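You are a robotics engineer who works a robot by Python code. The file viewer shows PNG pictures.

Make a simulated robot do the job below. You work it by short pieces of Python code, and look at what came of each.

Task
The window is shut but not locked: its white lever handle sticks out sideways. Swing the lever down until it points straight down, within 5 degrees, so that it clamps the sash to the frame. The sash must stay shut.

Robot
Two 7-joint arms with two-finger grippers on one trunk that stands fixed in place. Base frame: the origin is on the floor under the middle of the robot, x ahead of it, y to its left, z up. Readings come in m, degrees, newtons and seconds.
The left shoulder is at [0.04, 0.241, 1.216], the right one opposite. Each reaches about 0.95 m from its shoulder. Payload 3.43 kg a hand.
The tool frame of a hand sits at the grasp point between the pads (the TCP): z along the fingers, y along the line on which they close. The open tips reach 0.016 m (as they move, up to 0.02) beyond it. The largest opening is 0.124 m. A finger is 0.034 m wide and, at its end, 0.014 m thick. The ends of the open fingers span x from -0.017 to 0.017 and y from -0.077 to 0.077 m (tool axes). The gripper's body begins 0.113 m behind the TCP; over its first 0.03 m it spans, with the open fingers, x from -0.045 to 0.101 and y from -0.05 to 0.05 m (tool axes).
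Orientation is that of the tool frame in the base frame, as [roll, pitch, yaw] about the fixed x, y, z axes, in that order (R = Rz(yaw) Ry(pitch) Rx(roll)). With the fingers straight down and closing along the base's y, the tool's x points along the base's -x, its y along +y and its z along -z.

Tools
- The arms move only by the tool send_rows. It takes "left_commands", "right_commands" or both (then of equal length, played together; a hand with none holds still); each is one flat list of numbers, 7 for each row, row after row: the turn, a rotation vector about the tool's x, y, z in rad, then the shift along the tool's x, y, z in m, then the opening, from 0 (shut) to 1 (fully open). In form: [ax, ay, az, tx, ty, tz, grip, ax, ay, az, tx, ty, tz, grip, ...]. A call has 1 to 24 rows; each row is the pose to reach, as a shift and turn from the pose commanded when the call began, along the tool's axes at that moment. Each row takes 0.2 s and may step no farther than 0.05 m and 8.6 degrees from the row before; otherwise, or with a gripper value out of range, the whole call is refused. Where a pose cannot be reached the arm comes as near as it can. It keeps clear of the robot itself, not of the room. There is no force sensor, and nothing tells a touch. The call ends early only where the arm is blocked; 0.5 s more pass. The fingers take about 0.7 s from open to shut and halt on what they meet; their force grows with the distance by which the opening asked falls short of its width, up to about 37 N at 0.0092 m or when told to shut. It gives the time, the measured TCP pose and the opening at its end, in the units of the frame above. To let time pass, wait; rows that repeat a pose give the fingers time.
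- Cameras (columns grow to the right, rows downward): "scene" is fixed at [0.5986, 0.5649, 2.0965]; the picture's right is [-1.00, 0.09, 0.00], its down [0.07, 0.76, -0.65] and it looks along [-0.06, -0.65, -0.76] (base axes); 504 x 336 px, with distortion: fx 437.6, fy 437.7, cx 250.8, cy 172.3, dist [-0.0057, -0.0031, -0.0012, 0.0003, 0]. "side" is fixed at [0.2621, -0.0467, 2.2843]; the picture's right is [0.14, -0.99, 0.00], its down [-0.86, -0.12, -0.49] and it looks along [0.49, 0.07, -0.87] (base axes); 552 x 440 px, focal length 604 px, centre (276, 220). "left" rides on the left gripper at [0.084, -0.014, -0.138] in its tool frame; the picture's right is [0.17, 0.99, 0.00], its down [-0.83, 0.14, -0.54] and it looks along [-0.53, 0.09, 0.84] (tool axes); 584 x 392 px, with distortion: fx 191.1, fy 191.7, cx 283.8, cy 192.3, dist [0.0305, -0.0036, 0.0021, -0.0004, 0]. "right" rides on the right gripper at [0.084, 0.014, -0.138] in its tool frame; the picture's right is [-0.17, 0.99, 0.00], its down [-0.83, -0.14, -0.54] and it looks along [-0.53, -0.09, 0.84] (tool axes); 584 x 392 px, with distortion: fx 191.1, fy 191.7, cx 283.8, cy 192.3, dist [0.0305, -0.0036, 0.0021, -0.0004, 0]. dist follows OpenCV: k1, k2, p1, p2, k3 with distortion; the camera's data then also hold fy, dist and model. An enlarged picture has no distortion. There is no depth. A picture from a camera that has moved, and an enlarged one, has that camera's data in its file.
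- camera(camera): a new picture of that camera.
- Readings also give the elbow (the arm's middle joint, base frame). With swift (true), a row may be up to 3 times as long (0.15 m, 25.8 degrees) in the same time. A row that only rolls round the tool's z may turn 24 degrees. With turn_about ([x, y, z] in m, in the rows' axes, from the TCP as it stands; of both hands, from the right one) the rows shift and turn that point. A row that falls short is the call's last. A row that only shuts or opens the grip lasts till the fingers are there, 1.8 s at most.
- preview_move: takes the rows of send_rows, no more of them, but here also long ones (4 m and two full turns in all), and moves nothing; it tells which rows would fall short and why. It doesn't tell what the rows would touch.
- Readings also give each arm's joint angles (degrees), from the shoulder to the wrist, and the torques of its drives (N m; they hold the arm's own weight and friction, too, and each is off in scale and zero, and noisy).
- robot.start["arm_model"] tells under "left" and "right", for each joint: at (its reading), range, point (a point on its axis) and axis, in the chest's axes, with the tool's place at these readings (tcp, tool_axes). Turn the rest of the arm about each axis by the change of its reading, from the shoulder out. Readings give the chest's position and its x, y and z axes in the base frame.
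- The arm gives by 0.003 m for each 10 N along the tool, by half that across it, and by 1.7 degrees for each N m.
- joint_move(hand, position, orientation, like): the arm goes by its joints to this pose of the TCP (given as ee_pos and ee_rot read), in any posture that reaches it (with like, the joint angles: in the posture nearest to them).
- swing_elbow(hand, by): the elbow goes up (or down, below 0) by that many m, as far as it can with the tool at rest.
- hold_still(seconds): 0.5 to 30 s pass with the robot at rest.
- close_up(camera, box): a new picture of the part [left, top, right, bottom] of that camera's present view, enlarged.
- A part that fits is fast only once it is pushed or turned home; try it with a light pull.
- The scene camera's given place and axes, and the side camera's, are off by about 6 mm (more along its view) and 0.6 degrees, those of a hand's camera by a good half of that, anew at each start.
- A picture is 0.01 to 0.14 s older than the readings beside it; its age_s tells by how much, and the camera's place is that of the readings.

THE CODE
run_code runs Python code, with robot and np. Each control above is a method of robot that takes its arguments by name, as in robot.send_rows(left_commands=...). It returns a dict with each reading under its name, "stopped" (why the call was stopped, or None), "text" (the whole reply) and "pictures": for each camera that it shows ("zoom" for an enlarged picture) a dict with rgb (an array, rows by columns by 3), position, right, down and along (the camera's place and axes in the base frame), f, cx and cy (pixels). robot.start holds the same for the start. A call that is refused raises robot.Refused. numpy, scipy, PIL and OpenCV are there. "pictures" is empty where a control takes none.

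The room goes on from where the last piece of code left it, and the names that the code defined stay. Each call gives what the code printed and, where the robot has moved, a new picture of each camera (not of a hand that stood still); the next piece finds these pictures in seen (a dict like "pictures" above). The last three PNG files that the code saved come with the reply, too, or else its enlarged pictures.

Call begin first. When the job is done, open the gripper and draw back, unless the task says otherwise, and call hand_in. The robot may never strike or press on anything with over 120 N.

Request:
begin()

```text
The code runs in /workdir/runs/start0.
time: 0.0
left_ee_pos: [0.3229, 0.2411, 1.3091]
left_ee_rot: [-179.9, 0.0, -179.9]
left_finger_gap: 0.1241
left_joint angles: [144.3, 52.5, -95.2, 112.3, -100.1, 143.9, -169.5]
left_joint torques: [11.04, -5.73, 6.93, -5.4, 0.28, -0.04, -0.18]
left_elbow: [0.1861, 0.5142, 1.414]
right_ee_pos: [0.4248, -0.1422, 1.3115]
right_ee_rot: [179.9, 0.0, 179.9]
right_finger_gap: 0.1241
right_joint angles: [137.6, 33.2, -98.7, 94.2, -97.0, 131.9, -164.8]
right_joint torques: [16.72, -1.85, 6.63, -5.64, 0.1, 0.11, -0.04]
right_elbow: [0.2611, -0.4168, 1.4519]
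chest position: [-0.0002, -0.0003, 1.2166]
chest axes: [[1.0, 0.0, 0.0], [0.0, 1.0, 0.0], [0.0, 0.0, 1.0]]
at 0 s; pictures: scene, right, left, side
```

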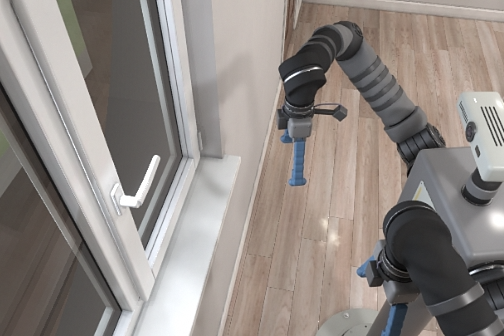

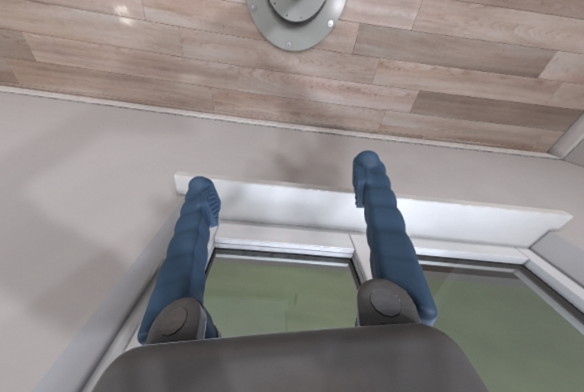

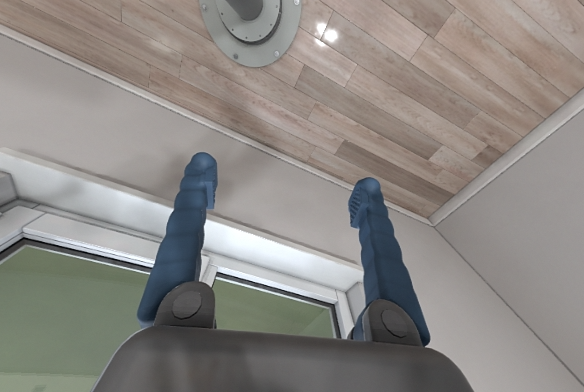

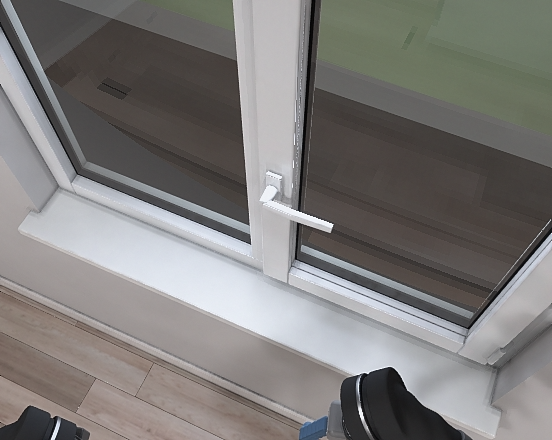

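```python
import numpy as np
from PIL import Image
print(robot.start.keys())
for k,p in robot.start['pictures'].items():
    print(k,{a:(b if a!='rgb' else b.shape) for a,b in p.items()})
print(robot.start['arm_model'])
a=robot.close_up(camera='side',box=[240,155,350,255])
b=robot.close_up(camera='scene',box=[90,140,180,230])
for r in (a,b):
    print(r['text'])
    for k,p in r['pictures'].items():
        print(k,{a_:(b_ if a_!='rgb' else b_.shape) for a_,b_ in p.items()})
```

```text
dict_keys(['stopped', 'text', 'time', 'left_ee_pos', 'left_ee_rot', 'left_finger_gap', 'left_joint angles', 'left_joint torques', 'left_elbow', 'right_ee_pos', 'right_ee_rot', 'right_finger_gap', 'right_joint angles', 'right_joint torques', 'right_elbow', 'chest position', 'chest axes', 'pictures', 'arm_model'])
scene {'position': array([0.5986, 0.5649, 2.0965]), 'right': array([-0.9958,  0.0911,  0.    ]), 'down': array([ 0.0691,  0.7551, -0.6519]), 'along': array([-0.0594, -0.6492, -0.7583]), 'f': 437.6, 'cx': 250.8, 'cy': 172.3, 'fy': 437.7, 'dist': array([-0.0057, -0.0031, -0.0012,  0.0003,  0.    ]), 'model': 'radial', 'age_s': 0.013, 'rgb': (336, 504, 3)}
right {'position': array([ 0.3416, -0.128 ,  1.4469]), 'right': array([0.1674, 0.9859, 0.0021]), 'down': array([ 0.8302, -0.142 ,  0.5392]), 'along': array([ 0.5319, -0.0885, -0.8421]), 'f': 191.1, 'cx': 283.8, 'cy': 192.3, 'fy': 191.7, 'dist': array([ 0.0305, -0.0036,  0.0021, -0.0004,  0.    ]), 'model': 'radial', 'age_s': 0.038, 'rgb': (392, 584, 3)}
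left {'position': array([0.2387, 0.2276, 1.4501]), 'right': array([-0.167 ,  0.986 , -0.0015]), 'down': array([0.8303, 0.1415, 0.539 ]), 'along': array([ 0.5317,  0.0888, -0.8423]), 'f': 191.1, 'cx': 283.8, 'cy': 192.3, 'fy': 191.7, 'dist': array([ 0.0305, -0.0036,  0.0021, -0.0004,  0.    ]), 'model': 'radial', 'age_s': 0.019, 'rgb': (392, 584, 3)}
side {'position': array([ 0.2621, -0.0467,  2.2843]), 'right': array([ 0.135 , -0.9908,  0.    ]), 'down': array([-0.8633, -0.1177, -0.4908]), 'along': array([ 0.4863,  0.0663, -0.8713]), 'f': 604.4, 'cx': 276.0, 'cy': 220.0, 'age_s': 0.038, 'rgb': (440, 552, 3)}
{'left': {'at': [144.27, 52.49, -95.19, 112.31, -100.11, 143.88, -169.51], 'range': [[-66.0, 170.0], [-23.0, 147.0], [-147.0, 147.0], [2.0, 144.0], [-164.0, 164.0], [-164.0, 164.0], [-172.0, 172.0]], 'point': [[0.04, 0.1683, 0.0], [0.04, 0.2412, 0.0], [0.0791, 0.3284, 0.0543], [0.187, 0.5129, 0.1994], [0.2419, 0.4368, 0.2587], [0.3233, 0.2418, 0.3394], [0.3233, 0.2417, 0.2844]], 'axis': [[0.0, -1.0, 0.0], [-0.8118, 0.0, 0.584], [-0.3556, -0.7933, -0.4943], [0.7665, 0.0551, -0.6399], [-0.3598, 0.8621, -0.3568], [0.157, 0.8522, 0.4991], [-0.0002, 0.0014, 1.0]], 'slides': [False, False, False, False, False, False, False], 'tcp': [0.3234, 0.2414, 0.0944], 'tool_axes': [[-1.0, -0.0007, -0.0002], [-0.0007, 1.0, -0.0013], [0.0002, -0.0014, -1.0]]}, 'right': {'at': [137.63, 33.22, -98.7, 94.17, -96.98, 131.92, -164.83], 'range': [[-66.0, 170.0], [-23.0, 147.0], [-147.0, 147.0], [2.0, 144.0], [-164.0, 164.0], [-164.0, 164.0], [-172.0, 172.0]], 'point': [[0.04, -0.1684, 0.0], [0.04, -0.2413, 0.0], [0.1019, -0.3015, 0.0679], [0.2614, -0.4161, 0.2357], [0.3263, -0.3392, 0.2825], [0.4246, -0.1436, 0.3396], [0.4246, -0.1435, 0.2846]], 'axis': [[0.0, -1.0, 0.0], [0.7388, 0.0, -0.6739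], [0.5638, -0.5479, 0.618], [-0.6744, 0.1266, 0.7274], [0.4345, 0.8646, 0.2524], [-0.2249, 0.8371, -0.4987], [0.0001, 0.0018, -1.0]], 'slides': [False, False, False, False, False, False, False], 'tcp': [0.4246, -0.1432, 0.0946], 'tool_axes': [[-1.0, 0.0019, -0.0001], [0.0019, 1.0, 0.0018], [0.0001, 0.0018, -1.0]]}}
4.40 times; it has an f, cx and cy of its own
zoom {'position': array([ 0.2621, -0.0467,  2.2843]), 'right': array([ 0.135 , -0.9908,  0.    ]), 'down': array([-0.8633, -0.1177, -0.4908]), 'along': array([ 0.4863,  0.0663, -0.8713]), 'f': 2659.6, 'cx': 192.4, 'cy': 286.0, 'age_s': 0.038, 'rgb': (440, 552, 3)}
3.68 times; it has an f, cx and cy of its own
zoom {'position': array([0.5986, 0.5649, 2.0965]), 'right': array([-0.9958,  0.0911,  0.    ]), 'down': array([ 0.0691,  0.7551, -0.6519]), 'along': array([-0.0594, -0.6492, -0.7583]), 'f': 1611.3, 'cx': 678.9, 'cy': 118.6, 'age_s': 0.013, 'rgb': (332, 504, 3)}
at 0 s; pictures: 002_zoom.png, 003_zoom.png
```

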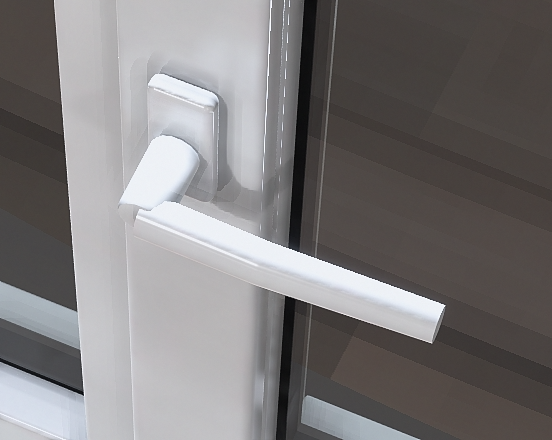

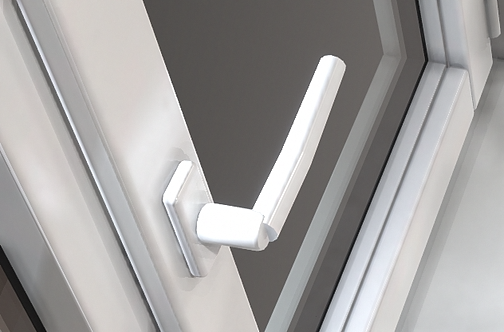

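```python
import cv2
from scipy.spatial.transform import Rotation as Rot
def ray(p,u,v):
    f=p['f'];fy=p.get('fy',f)
    if 'dist' in p and p['dist'] is not None:
        K=np.array([[f,0,p['cx']],[0,fy,p['cy']],[0,0,1.]])
        x,y=cv2.undistortPoints(np.array([[[u,v]]],float),K,np.array(p['dist'],float))[0,0]
    else:
        x,y=(u-p['cx'])/f,(v-p['cy'])/fy
    d=np.array(p['right'])*x+np.array(p['down'])*y+np.array(p['along'])
    return np.array(p['position'],float),d/np.linalg.norm(d)
def tri(*obs):
    A=np.zeros((3,3));b=np.zeros(3);rs=[]
    for p,u,v in obs:
        o,d=ray(p,u,v);M=np.eye(3)-np.outer(d,d);A+=M;b+=M@o;rs.append((o,M))
    X=np.linalg.solve(A,b)
    return X,[round(float(np.linalg.norm(M@(X-o))),4) for o,M in rs]
def proj(p,X):
    d=np.array(X)-p['position']
    x,y,z=d@p['right'],d@p['down'],d@p['along']
    f=p['f'];fy=p.get('fy',f)
    if 'dist' in p:
        K=np.array([[f,0,p['cx']],[0,fy,p['cy']],[0,0,1.]])
        return cv2.projectPoints(np.array([[x,y,z]],float),np.zeros(3),np.zeros(3),K,np.array(p['dist'],float))[0][0,0]
    return np.array([p['cx']+f*x/z,p['cy']+fy*y/z])
def onplane(p,u,v,n,X0):
    o,d=ray(p,u,v);n=np.array(n,float)
    return o+d*((np.array(X0)-o)@n)/(d@n)
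np.set_printoptions(precision=4,suppress=True)
za=a['pictures']['zoom'];zb=b['pictures']['zoom']
S=robot.start['pictures']
print('tip',tri((za,440,322),(zb,333,62)))
print('hubend',tri((za,130,212),(zb,266,235)))
print('plate top',tri((za,183,91),(zb,179,181)))
print('hub base',tri((za,177,157),(zb,203,224)))
# sill
print('sill corner R',tri((S['side'],495,438),(S['scene'],241,156)))
for z in (1.0,):
    for uv in [(18,229),(250,331),(495,438)]:
        print(onplane(S['side'],*uv,[0,0,1],[0,0,z]))
for uv in [(0,290),(150,354),(290,417)]:
    print(onplane(S['side'],*uv,[0,0,1],[0,0,0]))
for uv in [(283,50),(250,215),(222,335)]:
    print(onplane(S['scene'],*uv,[0,0,1],[0,0,0]))
```

```text
tip (array([ 0.739 , -0.0733,  1.4224]), [0.0012, 0.0012])
hubend (array([0.7685, 0.0471, 1.4237]), [0.0023, 0.0023])
plate top (array([0.807 , 0.0317, 1.4531]), [0.0013, 0.0013])
hub base (array([0.8018, 0.0329, 1.4168]), [0.0002, 0.0002])
sill corner R (array([ 0.5388, -0.4611,  0.988 ]), [0.0001, 0.0001])
[0.8699 0.6659 1.    ]
[0.6922 0.0699 1.    ]
[ 0.5363 -0.4573  1.    ]
[1.0612 1.1965 0.    ]
[0.8838 0.5284 0.    ]
[ 0.7229 -0.0357  0.    ]
[ 0.0459 -2.5398  0.    ]
[ 0.4689 -0.9035  0.    ]
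[ 0.6657 -0.218   0.    ]
at 0 s; pictures: none, as the robot has not moved
```

```python
from scipy.optimize import least_squares
AM=robot.start['arm_model'];CH=np.array(robot.start['chest position'])
def fk(h,q,full=False):
    m=AM[h];R=np.eye(3);t=np.zeros(3);pts=[]
    for i in range(7):
        ax=np.array(m['axis'][i]);ax/=np.linalg.norm(ax);p=np.array(m['point'][i])
        pts.append(R@p+t+CH)
        Ri=Rot.from_rotvec(ax*np.radians(q[i]-m['at'][i])).as_matrix()
        t=t+R@(p-Ri@p);R=R@Ri
    P=R@np.array(m['tcp'])+t+CH;Rt=R@np.array(m['tool_axes']).T
    return (P,Rt,pts) if full else (P,Rt)
def ik(h,P,R,q0,w=1e-4):
    rg=np.array(AM[h]['range'])
    def res(q):
        p,r=fk(h,q)
        return np.r_[p-P,0.3*Rot.from_matrix(r@R.T).as_rotvec(),w*np.radians(q-q0)]
    s=least_squares(res,np.clip(q0,rg[:,0]+3.1,rg[:,1]-3.1),bounds=(rg[:,0]+3,rg[:,1]-3))
    return s.x,np.linalg.norm(s.fun[:6])
yaw=np.radians(-16);n=np.array([np.cos(yaw),np.sin(yaw),0]);w=np.array([-np.sin(yaw),np.cos(yaw),0]);up=np.array([0,0,1.])
H=np.array([0.772,0.045,1.421])
rng=np.random.default_rng(0)
for h in ('left','right'):
  for sgn in (1,-1):
    R0=np.c_[sgn*w,np.cross(n,sgn*w),n]
    print(h,sgn,Rot.from_matrix(R0).as_euler('xyz',degrees=True))
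    rg=np.array(AM[h]['range'])
    for k in range(6):
        q0=np.array(AM[h]['at']) if k==0 else rng.uniform(rg[:,0],rg[:,1])*0.7
        q,e=ik(h,H-0.07*w,R0,q0)
        if e>1e-3: continue
        qs=q.copy();em=0
        for t in range(10,91,10):
            Q=Rot.from_rotvec(n*np.radians(t)).as_matrix()
            q,e=ik(h,H+Q@(-0.07*w),Q@R0,q);em=max(em,e)
        print('  ',qs.round(0),q.round(0),round(em,4),fk(h,qs,True)[2][3].round(2))
```

```text
left 1 [90.  0. 74.]
   [ 138.   12. -127.   86. -159.   44. -169.] [ 120.   -4. -144.    5. -161.  -70. -169.] 0.2259 [0.3  0.29 1.47]
   [ 131.   16. -117.   86.   45.  -49.   24.] [ 140.   12. -144.   92.   22.  -42.  -29.] 0.0 [0.32 0.31 1.44]
   [ 70. -20.  -9.  86.  17. -79. -63.] [  72.   14.  -40.   92.   32.  -69. -125.] 0.0 [0.37 0.11 1.13]
left -1 [ -90.    0. -106.]
   [ 130.   17. -114.   86. -161.   50.   -5.] [ 125.   25. -116.   89. -161.   44.  -96.] 0.0263 [0.32 0.32 1.44]
   [ 130.   17. -114.   86. -161.   50.   -5.] [ 125.   25. -116.   89. -161.   44.  -96.] 0.0263 [0.32 0.32 1.44]
   [ 130.   17. -114.   86. -161.   50.   -5.] [ 125.   25. -116.   89. -161.   44.  -96.] 0.0263 [0.32 0.32 1.44]
   [ 130.   17. -114.   86. -161.   50.   -5.] [ 125.   25. -116.   89. -161.   44.  -96.] 0.0263 [0.32 0.32 1.44]
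   [ 130.   17. -114.   86. -161.   50.   -5.] [ 125.   25. -116.   89. -161.   44.  -96.] 0.0263 [0.32 0.32 1.44]
   [ 70. -20.  -9.  86.  16. -79. 117.] [ 70.  12. -35.  92.  31. -70.  51.] 0.0 [0.37 0.11 1.13]
right 1 [90.  0. 74.]
   [ 132.    2. -118.   75. -161.   89.  -17.] [ 125.  -10. -123.   65. -161.   88.   78.] 0.0 [ 0.32 -0.23  1.45]
   [ 75. -20. -22.  75. -12. -93. 149.] [ 53. -20.  -2.  86.   5. -42. 169.] 0.1936 [ 0.38 -0.11  1.16]
   [ 76. -19. -23.  75. -11. -93. 150.] [ 53. -20.  -2.  86.   5. -42. 169.] 0.1936 [ 0.38 -0.11  1.16]
   [ 75. -20. -22.  75. -12. -93. 149.] [ 53. -20.  -2.  86.   5. -42. 169.] 0.1936 [ 0.38 -0.11  1.16]
   [ 75. -20. -22.  75. -12. -93. 149.] [ 53. -20.  -2.  86.   5. -42. 169.] 0.1936 [ 0.38 -0.11  1.16]
   [ 82.  -9. -38.  75. 123. 103. -79.] [ 76. -18. -38.  65. 115.  94.  22.] 0.0 [ 0.4  -0.16  1.19]
right -1 [ -90.    0. -106.]
   [ 75. -20. -23.  75. 113.  93.  94.] [ 68. -20. -24.  83. 116.  98. 169.] 0.0877 [ 0.38 -0.11  1.16]
   [ 75. -20. -22.  75. -12. -93. -31.] [ 75. -20. -35.  65. -12. -92.  75.] 0.0 [ 0.38 -0.11  1.16]
   [ 128.    4. -112.   75.   68.  -93.   33.] [ 111.   -4.  -99.   65.   54. -100.  121.] 0.0 [ 0.34 -0.24  1.43]
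   [ 76. -19. -24.  75. -10. -94. -29.] [ 75. -20. -35.  65. -12. -92.  75.] 0.0 [ 0.38 -0.11  1.16]
at 0 s; pictures: none, as the robot has not moved
```

```python
def pose(r,h):
    return np.array(r[h+'_ee_pos'],float),Rot.from_euler('xyz',r[h+'_ee_rot'],degrees=True).as_matrix()
CMD={h:pose(robot.start,h) for h in ('left','right')}
GR={'left':1.0,'right':1.0}
def rows_for(h,poses,grips):
    P0,R0=CMD[h];out=[]
    for (P,R),g in zip(poses,grips):
        out+=list(Rot.from_matrix(R0.T@R).as_rotvec())+list(R0.T@(P-P0))+[g]
    return [float(x) for x in out]
def show(r,h):
    print(r['stopped'],r['time'],r[h+'_ee_pos'],r[h+'_ee_rot'],r[h+'_finger_gap'],'\n q',r[h+'_joint angles'],'\n tau',r[h+'_joint torques'],'elbow',r[h+'_elbow'])
def send(h,poses,grips):
    r=robot.send_rows(**{h+'_commands':rows_for(h,poses,grips)})
    if r['stopped']: print('STOPPED',r['text']); CMD[h]=pose(r,h)
    else: CMD[h]=poses[-1]
    GR[h]=grips[-1];show(r,h);return r
def line(h,P,R=None,step=0.025,astep=5):
    P0,R0=CMD[h];R=R0 if R is None else R;P=np.array(P,float)
    rv=Rot.from_matrix(R0.T@R).as_rotvec()
    N=int(max(1,np.ceil(np.linalg.norm(P-P0)/step),np.ceil(np.degrees(np.linalg.norm(rv))/astep)))
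    return [(P0+(P-P0)*k/N,R0@Rot.from_rotvec(rv*k/N).as_matrix()) for k in range(1,N+1)]
def go(h,P,R=None,g=None,**kw):
    ps=line(h,P,R,**kw);g=GR[h] if g is None else g
    for i in range(0,len(ps),24):
        r=send(h,ps[i:i+24],[g]*len(ps[i:i+24]))
        if r['stopped']: break
    return r
r=go('right',[0.36,-0.28,1.31])
R0=np.c_[w,up,n]
Pv=H-0.06*w-0.20*n
q,e=ik('left',Pv,R0,np.array([131,16,-117,86,45,-49,24.]));print(q,e)
try:
    r=robot.joint_move(hand='left',position=[float(x) for x in Pv],orientation=[90,0,74],like=[float(x) for x in q])
    show(r,'left');CMD['left']=(Pv,R0);print(r['text'])
except robot.Refused as ex: print(ex)
```

```text
None 1.8 [0.377, -0.2435, 1.3108] [179.5, 0.4, 179.0] 0.1241 
 q [152.8, 47.1, -113.5, 104.2, -92.2, 131.1, -172.5] 
 tau [12.19, -7.33, 6.17, -5.46, 0.03, 0.14, -0.01] elbow [0.1752, -0.4882, 1.4486]
[ 149.0015   33.3385 -116.2372  125.5418   56.1688  -69.6706   36.6193] 5.160654127874961e-08
None 6.9 [0.5627, 0.0431, 1.4207] [89.6, 0.2, 73.7] 0.1241 
 q [145.7, 34.7, -112.6, 125.6, 56.6, -71.8, 34.6] 
 tau [13.21, -0.9, 7.72, -6.32, -0.59, -0.62, -0.21] elbow [0.2278, 0.4245, 1.4716]
time: 6.9
left_ee_pos: [0.5627, 0.0431, 1.4207]
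left_ee_rot: [89.6, 0.2, 73.7]
left_finger_gap: 0.1241
left_joint angles: [145.7, 34.7, -112.6, 125.6, 56.6, -71.8, 34.6]
left_joint torques: [13.21, -0.9, 7.72, -6.32, -0.59, -0.62, -0.21]
left_elbow: [0.2278, 0.4245, 1.4716]
right_ee_pos: [0.3782, -0.2425, 1.3116]
right_ee_rot: [179.5, 0.3, 179.0]
right_finger_gap: 0.1241
right_joint angles: [152.7, 47.0, -113.5, 104.2, -92.3, 131.2, -172.5]
right_joint torques: [12.65, -6.6, 6.43, -5.89, 0.08, 0.09, -0.05]
right_elbow: [0.1752, -0.4882, 1.4486]
chest position: [-0.0002, -0.0003, 1.2166]
chest axes: [[1.0, 0.0, 0.0], [0.0, 1.0, 0.0], [0.0, 0.0, 1.0]]
at 7 s; pictures: scene, right, left, side
```

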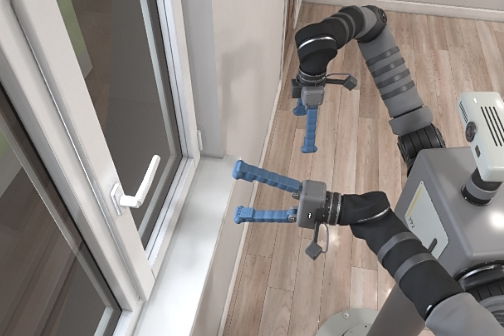

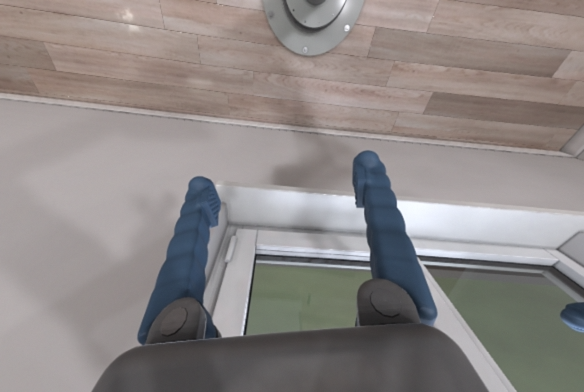

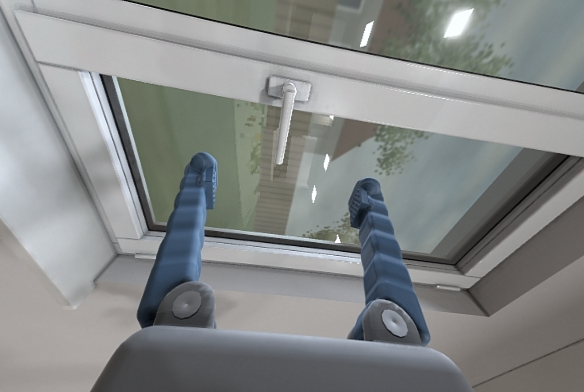

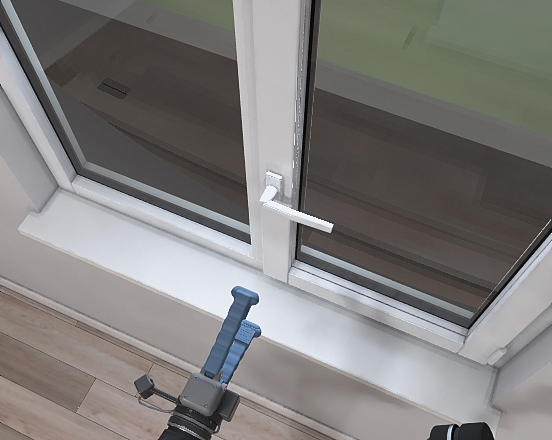

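```python
CMD['right']=pose(r,'right')
L1=seen['left']
z1=robot.close_up(camera='left',box=[225,65,345,175])['pictures']['zoom']
Image.fromarray(z1['rgb']).save('z1.png')
r=go('left',H-0.07*w-0.09*n)
L2=robot.camera(camera='left')['pictures']['left']
c=proj(L2,H-0.05*w);print(c)
z2=robot.close_up(camera='left',box=[int(c[0]-80),int(c[1]-75),int(c[0]+80),int(c[1]+75)])['pictures']['zoom']
Image.fromarray(z2['rgb']).save('z2.png')
```

```text
None 8.4 [0.6659, 0.0028, 1.4237] [89.9, 0.0, 73.9] 0.1241 
 q [137.3, 24.7, -114.2, 105.5, 49.2, -61.2, 29.4] 
 tau [16.88, 1.95, 9.09, -5.88, -0.67, -0.54, -0.17] elbow [0.2842, 0.3689, 1.46]
[285.0288 134.4675]
at 8 s; pictures: scene, left, side, z1.png, z2.png
```

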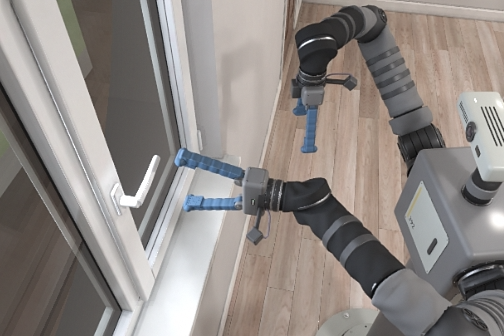

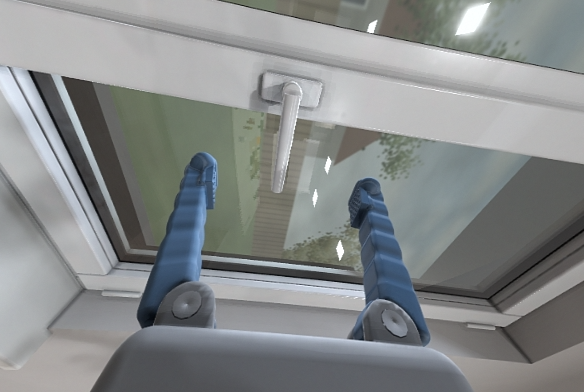

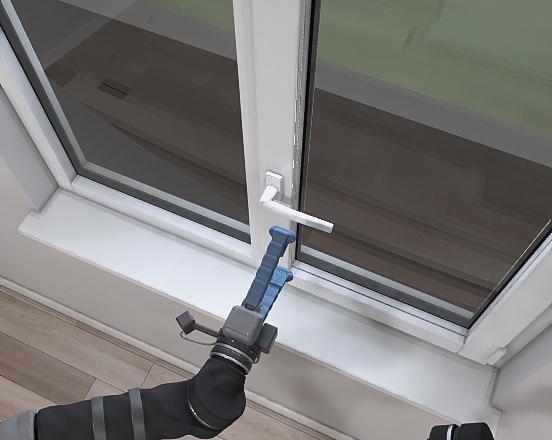

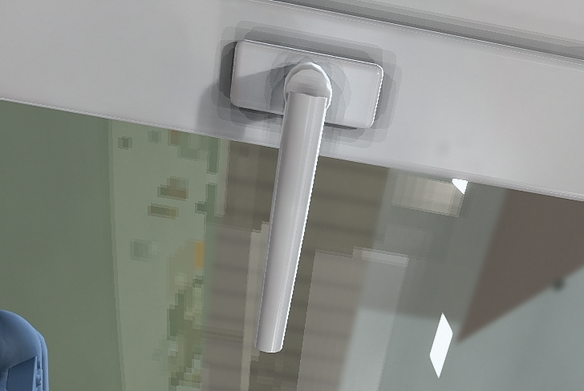

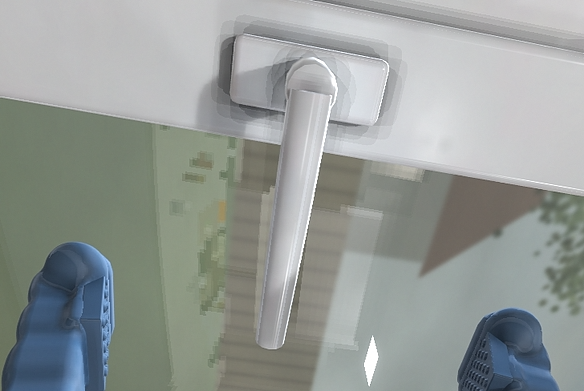

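```python
def loc(X): 
    d=X-H; return np.array([d@w,d@up,d@n])
for name,obs in {
 'hub end':[(z1,308,88),(z2,311,84),(za,130,212),(zb,266,235)],
 'hub end hand':[(z1,308,88),(z2,311,84)],
 'hub end hand+scene':[(z1,308,88),(z2,311,84),(zb,266,235)],
 'tip':[(z1,269,350),(z2,269,345),(za,440,322),(zb,333,62)],
 'tip hand':[(z1,269,350),(z2,269,345)],
 'plate top left':[(z1,382,66),(z2,388,62),(za,150,85),(zb,168,203)],
 'plate top right':[(z1,372,127),(z2,377,124),(za,214,105),(zb,192,164)],
 'plate bot left':[(z1,237,40),(z2,236,35),(zb,198,276)],
 'plate bot right':[(z1,231,105),(z2,231,101),(za,212,201)],
 }.items():
    X,e=tri(*obs);print(name,X,loc(X),e)
for z,uv in ((z1,(308,88)),(z2,(311,84))):
    print(loc(onplane(z,*uv,n,H-0.003*n)),loc(z['position']))
for z,uv in ((z1,(306,85)),(z2,(308,80))):
    print('plate centre',loc(onplane(z,*uv,n,H+0.035*n)))
# wall yaw by horizontal edges in side picture (enlarged)
s1=robot.close_up(camera='side',box=[0,100,276,320])['pictures']['zoom']
s2=robot.close_up(camera='side',box=[276,220,552,440])['pictures']['zoom']
s3=robot.close_up(camera='side',box=[220,150,360,290])['pictures']['zoom']
```

```text
hub end [0.7683 0.0444 1.422 ] [-0.0016  0.001  -0.0033] [0.0016, 0.0029, 0.0037, 0.0026]
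hub end hand [ 0.8917 -0.0042  1.4286] [-0.0143  0.0076  0.1286] [0.001, 0.001]
hub end hand+scene [0.7665 0.044  1.4213] [-0.0025  0.0003 -0.005 ] [0.0016, 0.0017, 0.0023]
tip [ 0.7364 -0.0756  1.4234] [-0.1257  0.0024 -0.001 ] [0.0028, 0.0042, 0.0036, 0.0034]
tip hand [ 0.7249 -0.0686  1.4229] [-0.1222  0.0019 -0.0139] [0.0016, 0.0016]
plate top left [0.8081 0.0443 1.4558] [0.0093 0.0348 0.0349] [0.0018, 0.0022, 0.0007, 0.0036]
plate top right [0.7997 0.0196 1.4571] [-0.0168  0.0361  0.0336] [0.0018, 0.0023, 0.0016, 0.0044]
plate bot left [0.8096 0.0424 1.3869] [ 0.0078 -0.0341  0.0368] [0.0015, 0.0017, 0.0019]
plate bot right [0.8    0.0172 1.3884] [-0.019  -0.0326  0.0346] [0.0008, 0.002, 0.002]
[-0.0029  0.0019 -0.003 ] [ 0.0236 -0.0133 -0.3385]
[-0.0043 -0.     -0.003 ] [ 0.0144 -0.0125 -0.229 ]
plate centre [-0.0049  0.0025  0.035 ]
plate centre [-0.006   0.0004  0.035 ]
at 8 s; pictures: 012_zoom.png, 013_zoom.png, 014_zoom.png
```

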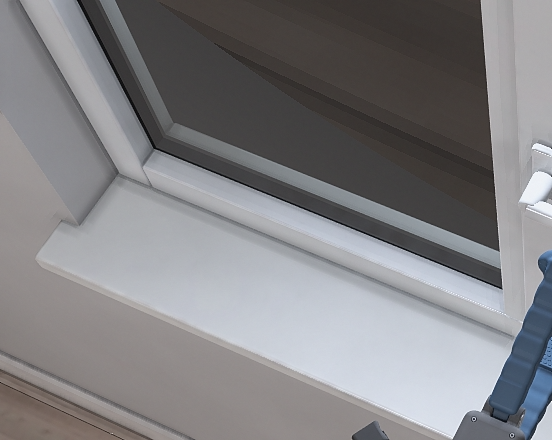

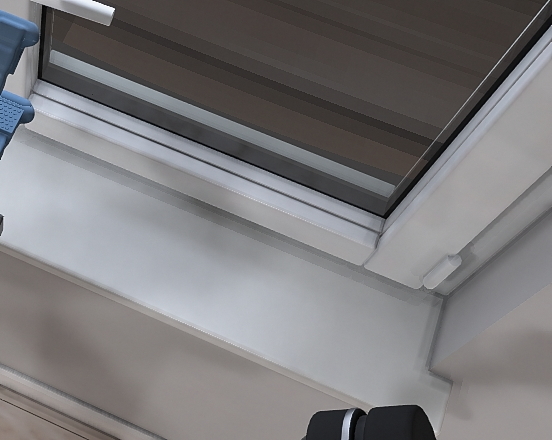

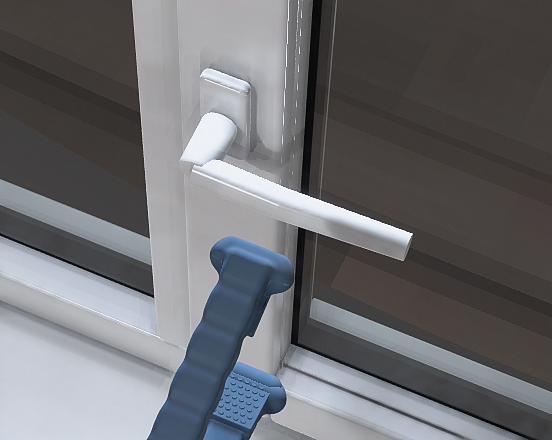

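```python
pa=[onplane(s1,37,260,up,[0,0,.99]),onplane(s1,450,438,up,[0,0,.99]),onplane(s2,0,245,up,[0,0,.99]),onplane(s2,310,371,up,[0,0,.99])]
d=pa[0]-pa[3];print(np.degrees(np.arctan2(d[0],d[1])))
H=H-0.004*w+0.001*up
def arc(t,back,rad=0.07):
    Q=Rot.from_rotvec(n*np.radians(t)).as_matrix()
    return H+Q@(-rad*w)-back*n,Q@R0
r=go('left',*arc(0,0.07))
box=[250,55,340,145]
zA=robot.close_up(camera='left',box=box)['pictures']['zoom'];Image.fromarray(zA['rgb']).save('zA.png')
ps=[arc(t,0.07) for t in np.arange(5,91,5)]
print(robot.preview_move(left_commands=rows_for('left',ps,[1]*len(ps)))['text'])
r=send('left',ps,[1]*len(ps))
zB=robot.close_up(camera='left',box=box)['pictures']['zoom'];Image.fromarray(zB['rgb']).save('zB.png')
print(proj(zA,H-0.003*n),proj(zB,H-0.003*n))
```

```text
15.960201645306448
None 9.3 [0.6849, -0.0065, 1.4223] [89.9, 0.0, 73.9] 0.1241 
 q [135.6, 22.6, -114.0, 101.4, 48.4, -59.4, 28.1] 
 tau [17.95, 1.68, 9.1, -6.38, -0.65, -0.56, -0.16] elbow [0.2957, 0.3559, 1.4542]
every row is in reach
None 13.3 [0.704, 0.0605, 1.3519] [-131.4, -89.6, -64.6] 0.1241 
 q [136.3, 28.2, -126.9, 107.8, 32.3, -54.7, -49.1] 
 tau [18.69, -0.44, 8.6, -6.02, -0.37, -0.62, -0.19] elbow [0.2849, 0.3901, 1.4419]
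[292.6967 143.7648] [290.6652 146.9724]
at 13 s; pictures: scene, left, side, zA.png, zB.png
```

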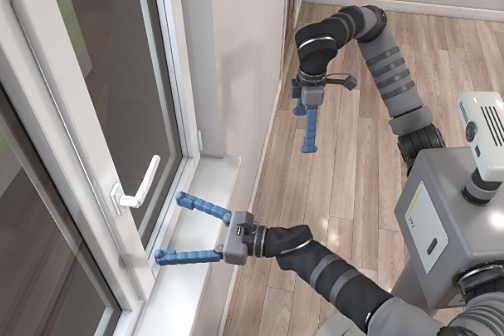

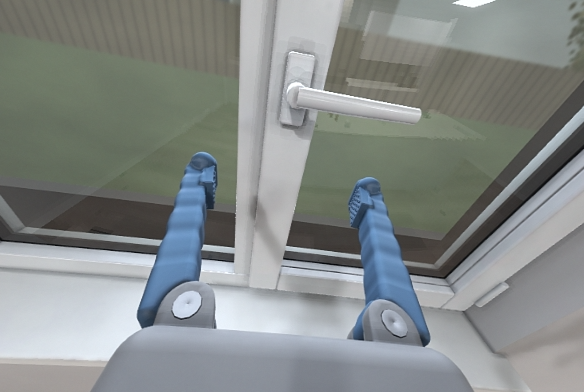

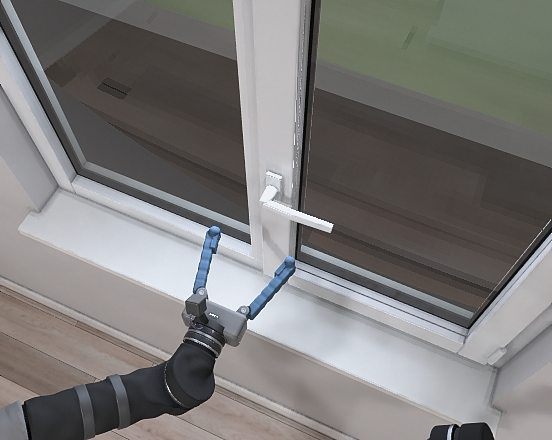

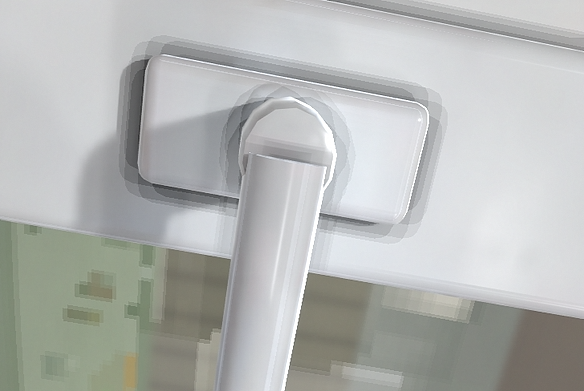

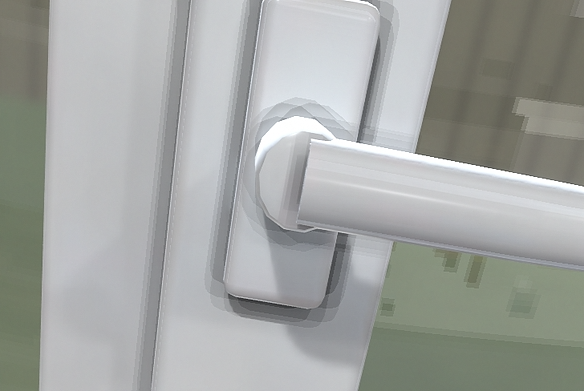

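```python
def solve2(XA,XB):
    # X_obs = X + e (e fixed in the tool). A: tool x=w,y=up ; B: tool x=up, y=-w
    a_=loc(XA)[:2];b_=loc(XB)[:2]
    M=np.array([[1,0,1,0],[0,1,0,1],[1,0,0,-1],[0,1,1,0.]])
    return a_,b_,np.linalg.solve(M,np.r_[a_,b_])
print(solve2(onplane(zA,287,154,n,H-0.003*n),onplane(zB,303,179,n,H-0.003*n)))
cA=np.array([loc(onplane(zA,u,v,n,H+0.035*n)) for u,v in [(148,51),(432,103),(403,225),(137,179)]]);print(cA,cA.mean(0))
cB=np.array([loc(onplane(zB,u,v,n,H+0.035*n)) for u,v in [(261,-12),(382,1),(323,310),(223,294)]]);print(cB,cB.mean(0))
zB2=robot.close_up(camera='left',box=[265,35,435,145])['pictures']['zoom'];Image.fromarray(zB2['rgb']).save('zB2.png')
zB3=robot.close_up(camera='left',box=[265,45,335,135])['pictures']['zoom'];Image.fromarray(zB3['rgb']).save('zB3.png')
# fingertips seen by fixed cameras, to check their offset
P,R=pose(r,'left')
zs=robot.close_up(camera='scene',box=[100,140,230,280])['pictures']['zoom']
im=zs['rgb'].copy()
for s in (1,-1):
    c=proj(zs,P+R@np.array([0,s*0.069,0.016]));cv2.circle(im,(int(c[0]),int(c[1])),2,(255,0,0),-1)
Image.fromarray(im).save('zs.png')
```

```text
(array([-0.0021, -0.0008]), array([-0.0039, -0.0057]), array([-0.0006, -0.0041, -0.0015,  0.0033]))
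[[ 0.011  -0.0359  0.035 ]
 [ 0.0119  0.0349  0.035 ]
 [-0.0165  0.0353  0.035 ]
 [-0.0172 -0.0358  0.035 ]] [-0.0027 -0.0003  0.035 ]
[[ 0.0108  0.0285  0.035 ]
 [-0.0178  0.0307  0.035 ]
 [-0.0192 -0.0411  0.035 ]
 [ 0.0092 -0.0414  0.035 ]] [-0.0042 -0.0059  0.035 ]
at 13 s; pictures: zB2.png, zB3.png, zs.png
```

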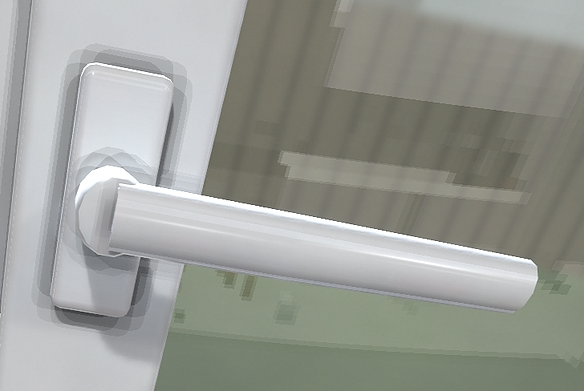

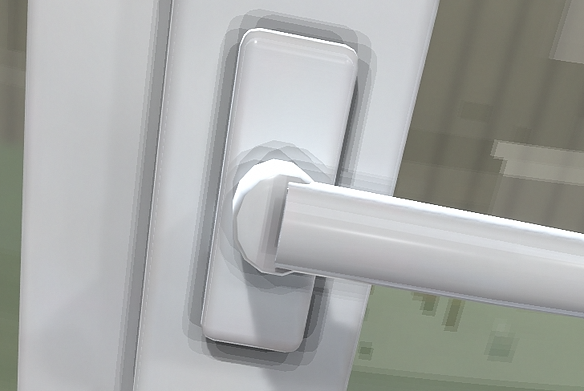

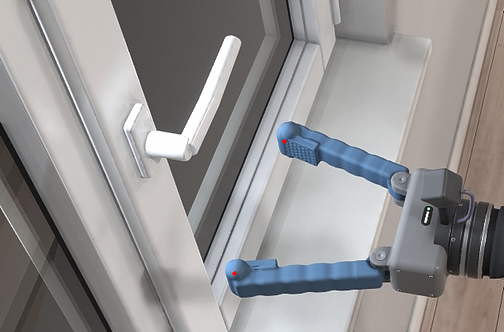

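```python
H=H-0.001*w-0.0035*up
for nm,obs in {'mid':[(za,290,270),(zb,296,150)],'tip':[(za,440,323),(zb,333,62),(zB2,530,285),(z2,269,345)],'root':[(za,150,222),(zb,266,228)]}.items():
    X,e=tri(*obs);print(nm,loc(X),e)
RAD=0.085
ps=[arc(t,0.07,RAD) for t in np.arange(90,-1,-6)]
r=send('left',ps,[0.5]*len(ps))
r=go('left',*arc(0,0.03,RAD),step=0.015)
zc=robot.close_up(camera='side',box=[240,160,360,280])['pictures']['zoom']
zd=robot.close_up(camera='scene',box=[100,130,210,240])['pictures']['zoom']
```

```text
mid [-0.0573 -0.0032  0.0028] [0.0012, 0.0012]
tip [-0.1223  0.002  -0.001 ] [0.0055, 0.0033, 0.006, 0.003]
root [-0.0013  0.0001 -0.0011] [0.0013, 0.0013]
None 16.9 [0.68, -0.0229, 1.4195] [90.0, 0.3, 74.3] 0.0617 
 q [118.3, 24.0, -92.0, 101.0, 49.7, -72.8, 15.5] 
 tau [19.26, 1.41, 10.47, -4.26, -0.78, -0.42, -0.16] elbow [0.3452, 0.3583, 1.3762]
None 18.1 [0.7179, -0.0345, 1.4167] [90.0, 0.1, 74.2] 0.0617 
 q [117.1, 20.3, -93.4, 92.5, 46.9, -66.8, 12.5] 
 tau [20.37, 2.47, 10.58, -3.42, -0.73, -0.24, -0.17] elbow [0.3551, 0.3408, 1.3769]
at 18 s; pictures: scene, left, side, 026_zoom.png, 027_zoom.png
```

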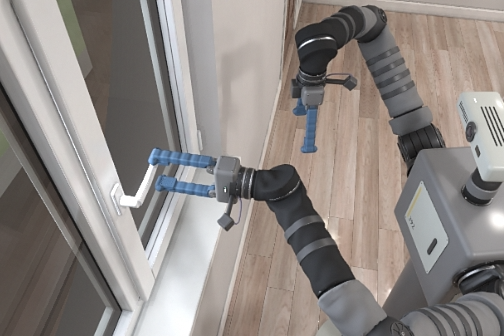

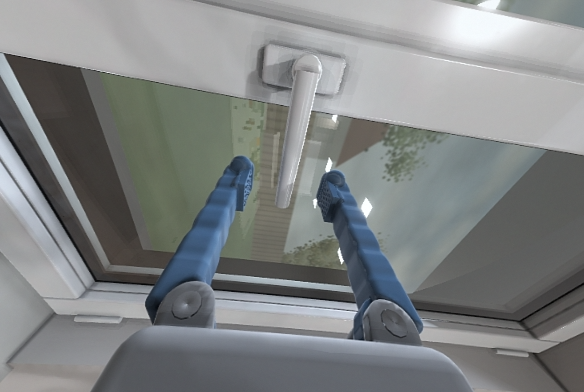

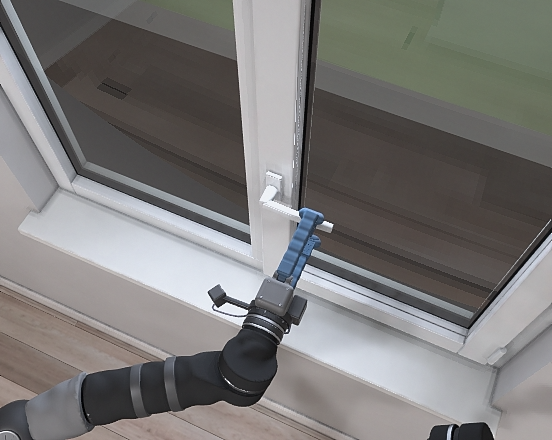

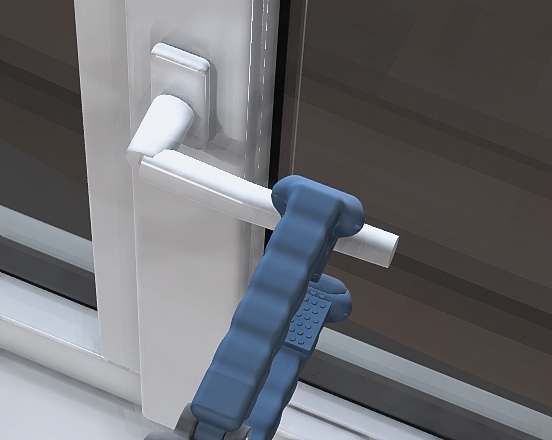

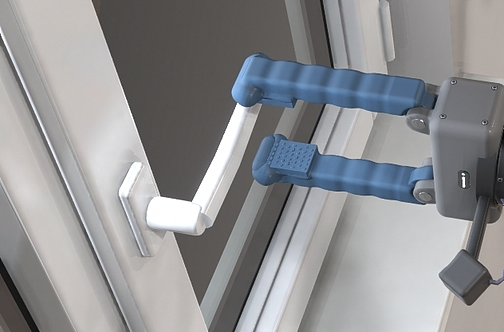

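```python
r=go('left',*arc(0,0.0,RAD),step=0.01)
zc=robot.close_up(camera='side',box=[240,160,360,280])['pictures']['zoom']
zd=robot.close_up(camera='scene',box=[100,130,210,240])['pictures']['zoom']
ze=robot.close_up(camera='left',box=[200,120,380,260])['pictures']['zoom']
```

```text
None 19.4 [0.7476, -0.0423, 1.4193] [90.0, 0.1, 74.2] 0.0617 
 q [115.8, 17.3, -93.6, 85.2, 45.4, -61.8, 9.1] 
 tau [21.5, 2.19, 10.42, -3.75, -0.69, -0.18, -0.21] elbow [0.3622, 0.3209, 1.3702]
at 19 s; pictures: scene, left, side, 030_zoom.png, 031_zoom.png, 032_zoom.png
```

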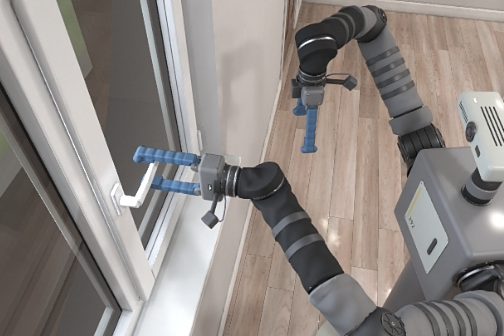

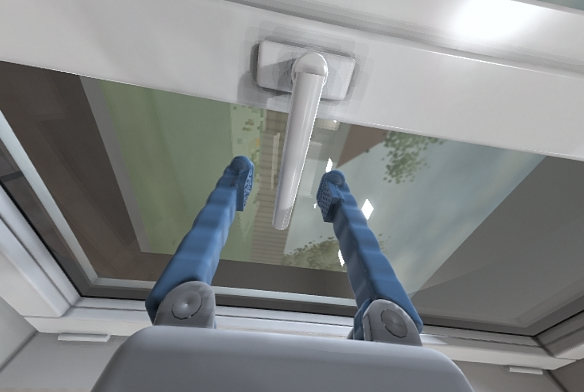

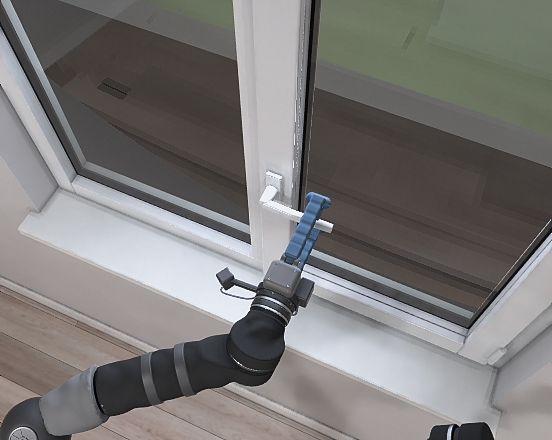

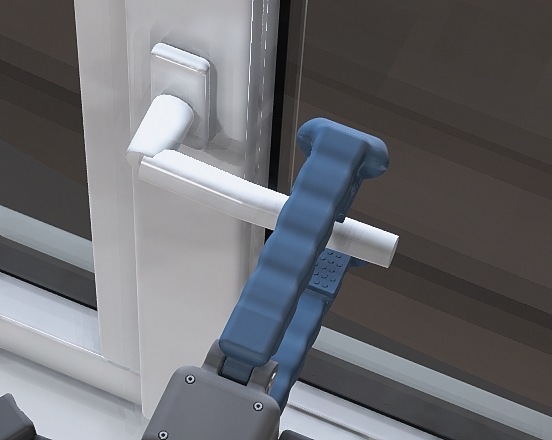

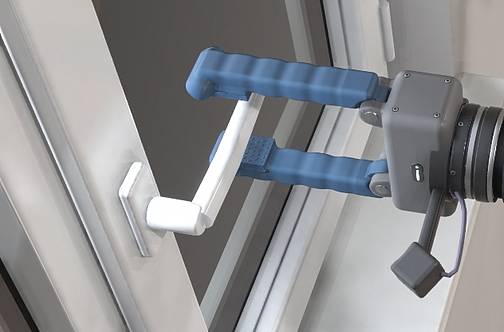

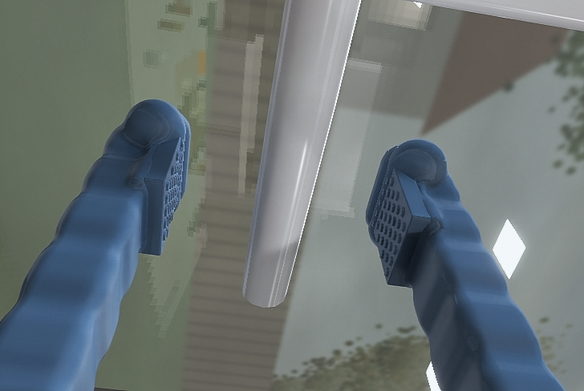

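```python
r=send('left',[CMD['left']],[0.0])
r=send('left',[arc(0,-0.001,RAD)]*2,[0.0]*2)
ps=[arc(t,-0.001,RAD) for t in np.arange(2.5,20.1,2.5)]
r=send('left',ps,[0.0]*len(ps))
def state(r):
    P,R=pose(r,'left');l=loc(P)
    print('loc',l,'pos angle',np.degrees(np.arctan2(-l[1],-l[0])).round(1),'rad',np.hypot(l[0],l[1]).round(4),'tool rot',np.degrees(Rot.from_matrix(R0.T@R).as_rotvec()).round(1),'err(tool)',CMD['left'][1].T@(P-CMD['left'][0]))
state(r)
zc=robot.close_up(camera='side',box=[240,160,360,280])['pictures']['zoom']
zd=robot.close_up(camera='scene',box=[100,130,210,240])['pictures']['zoom']
```

```text
None 20.3 [0.7473, -0.0423, 1.4178] [89.9, 0.0, 74.2] 0.005 
 q [115.7, 17.4, -93.6, 85.3, 45.1, -61.8, 9.2] 
 tau [22.81, 3.23, 11.4, -3.56, -1.0, -0.31, -0.15] elbow [0.3648, 0.3234, 1.3706]
None 20.8 [0.7474, -0.0423, 1.4178] [89.9, 0.0, 74.2] 0.005 
 q [115.6, 17.3, -93.6, 85.2, 45.1, -61.8, 9.2] 
 tau [22.55, 2.49, 11.2, -4.81, -0.88, -0.61, -0.1] elbow [0.3648, 0.3234, 1.3706]
None 23.1 [0.7458, -0.0387, 1.3998] [89.5, -17.4, 74.0] 0.007 
 q [117.8, 18.2, -99.6, 87.7, 42.5, -59.9, -2.2] 
 tau [10.8, 4.7, -0.07, -2.37, 1.81, -1.12, -1.44] elbow [0.3605, 0.3252, 1.3779]
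loc [-0.0827 -0.0187 -0.0021] pos angle 12.7 rad 0.0848 tool rot [-0.5 -0.1 17.4] err(tool) [ 0.0009  0.0107 -0.0031]
at 23 s; pictures: scene, left, side, 037_zoom.png, 038_zoom.png
```

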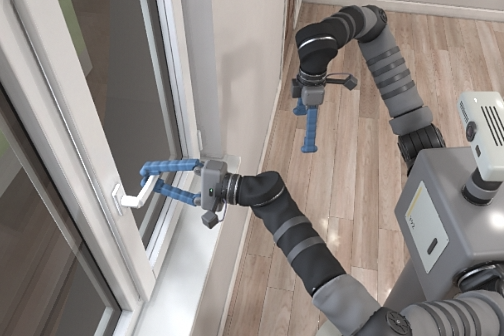

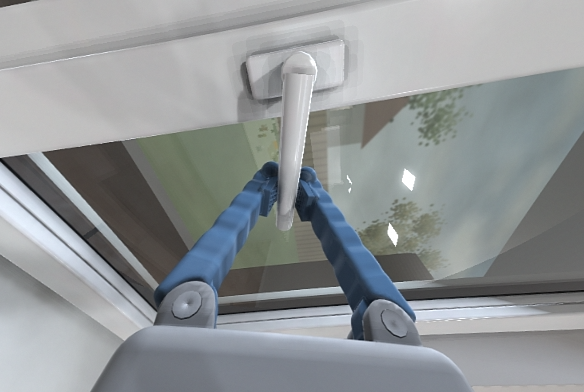

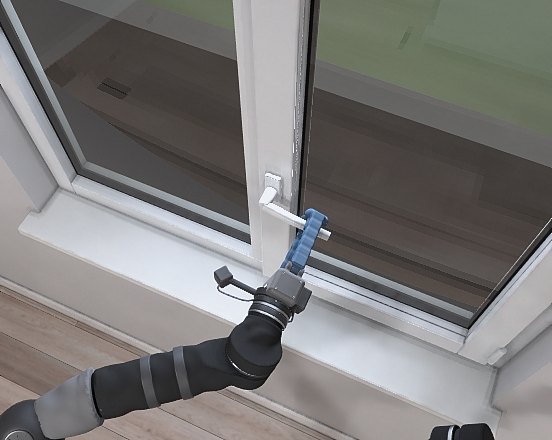

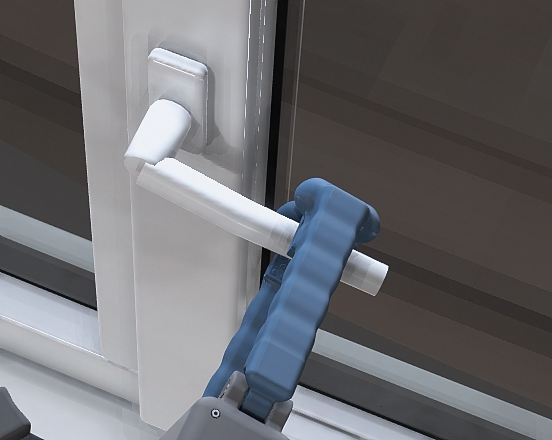

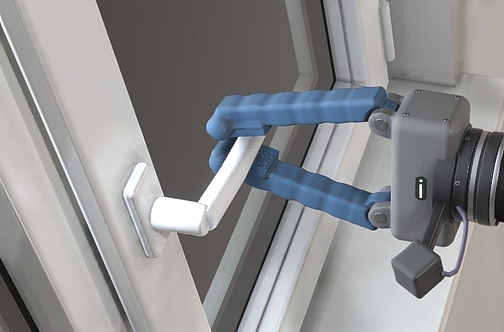

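```python
def jac(h,q):
    P,R=fk(h,q);J=np.zeros((6,7))
    for i in range(7):
        qq=np.array(q,float);qq[i]+=0.01;p,r_=fk(h,qq)
        J[:3,i]=(p-P)/np.radians(0.01);J[3:,i]=Rot.from_matrix(r_@R.T).as_rotvec()/np.radians(0.01)
    return J
tau0=np.array([22.3,2.6,11.0,-4.0,-0.85,-0.37,-0.15])
def wrench(r,tau0=tau0):
    J=jac('left',r['left_joint angles']);dt=np.array(r['left_joint torques'])-tau0
    W=np.diag([1,1,1,1,3,3,5.])
    F=np.linalg.lstsq(W@J.T,W@dt,rcond=None)[0]
    B=np.c_[w,up,n].T
    return B@F[:3],B@F[3:]
print('force, moment by hand in (w,up,n)',wrench(r))
# plate shift
for nm,p,uv0,uv1 in (('scene',zd,(136,162),(143,163)),('side',zc,(160,43),(158,48))):
    X=H+0.035*n+0.035*up
    print(nm,'px per mm toward room',proj(p,X-0.001*n)-proj(p,X))
def shift(p0,p1,X,half=14):
    # compare the same scene patch in two pictures of a fixed camera
    ims=[]
    for p in (p0,p1):
        c=proj(p,X);s=p['f']/p0['f']
        M=np.array([[s,0,c[0]-s*half],[0,s,c[1]-s*half]])
        ims.append(cv2.warpAffine(cv2.cvtColor(p['rgb'],cv2.COLOR_RGB2GRAY).astype(np.float32),M,(2*half,2*half),flags=cv2.INTER_CUBIC|cv2.WARP_INVERSE_MAP))
    Mw=np.eye(2,3,dtype=np.float32)
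    cc,Mw=cv2.findTransformECC(ims[0],ims[1],Mw,cv2.MOTION_TRANSLATION,(3,200,1e-6),None,3)
    g=proj(p0,X-0.001*n)-proj(p0,X)
    return round(cc,3),Mw[:,2],'mm toward room',round(float(Mw[:,2]@g/(g@g)),2)
Xp=H+0.035*n+0.033*up
print(shift(za,zc,Xp,28));print(shift(zb,zd,Xp,22))
f1=robot.close_up(camera='scene',box=[100,230,200,330])['pictures']['zoom']
f2=robot.close_up(camera='side',box=[230,220,330,310])['pictures']['zoom']
f3=robot.close_up(camera='left',box=[220,130,370,250])['pictures']['zoom']
```

```text
force, moment by hand in (w,up,n) (array([  7.262 , -17.1538,  -1.1464]), array([ 0.2763, -0.3766,  1.3215]))
scene px per mm toward room [1.5148 0.2343]
side px per mm toward room [-0.9033  1.7111]
(0.946, array([-3.6812,  5.1955], dtype=float32), 'mm toward room', 2.72)
(0.969, array([4.9259, 0.6318], dtype=float32), 'mm toward room', 2.65)
at 23 s; pictures: 040_zoom.png, 041_zoom.png, 042_zoom.png
```

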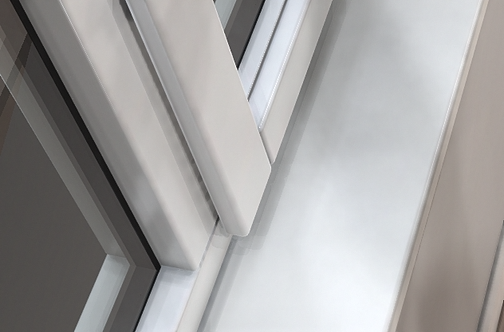

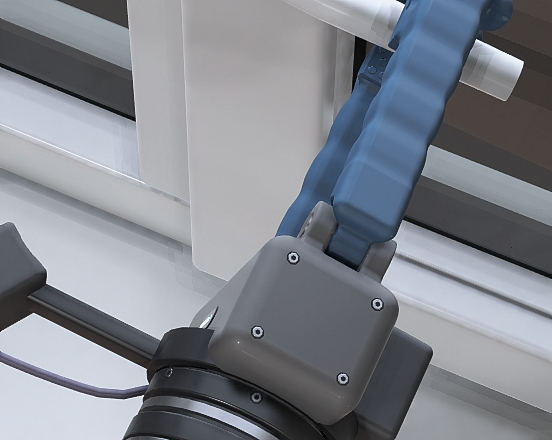

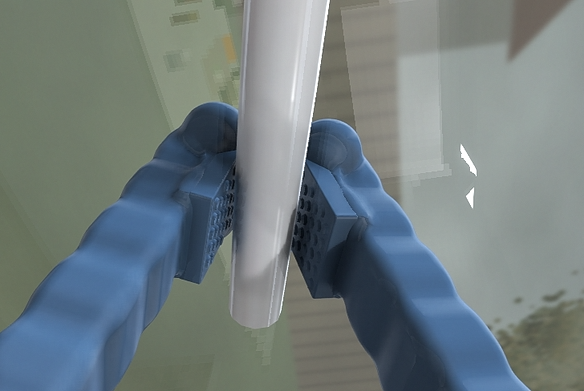

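```python
def check(r,save=True):
    global zc,zd
    state(r);F,M=wrench(r);l=loc(pose(r,'left')[0])
    print('F',F.round(1),'M',M.round(2),'torque about hub',round(M[2]+l[0]*F[1]-l[1]*F[0],2))
    zc=robot.close_up(camera='side',box=[240,160,360,280])['pictures']['zoom']
    zd=robot.close_up(camera='scene',box=[90,140,200,250])['pictures']['zoom']
    for p0,p1,hf in ((za,zc,28),(zb,zd,22)):
        try: print(shift(p0,p1,Xp,hf))
        except Exception as ex: print('no match')
ps=[arc(17,-0.002,RAD),arc(14,-0.003,RAD),arc(12,-0.004,RAD),arc(12,-0.005,RAD),arc(12,-0.006,RAD)]
r=send('left',ps,[0.0]*len(ps));check(r)
```

```text
None 24.4 [0.7496, -0.0388, 1.3986] [90.1, -12.4, 74.0] 0.0048 
 q [116.6, 17.8, -97.8, 86.6, 43.3, -60.2, 0.6] 
 tau [23.07, 2.34, 12.08, -7.09, -1.44, 0.03, 0.08] elbow [0.3625, 0.3246, 1.3704]
loc [-0.0817 -0.0199  0.0016] pos angle 13.7 rad 0.0841 tool rot [ 0.1  0.  12.4] err(tool) [ 0.0009 -0.0025 -0.0044]
F [-2.   5.1 14.2] M [ 0.28 -0.08 -0.23] torque about hub -0.69
(0.879, array([-0.1345, -0.4034], dtype=float32), 'mm toward room', -0.13)
(0.935, array([ 0.0083, -0.6382], dtype=float32), 'mm toward room', -0.05)
at 24 s; pictures: scene, left, side, 044_zoom.png, 045_zoom.png
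```

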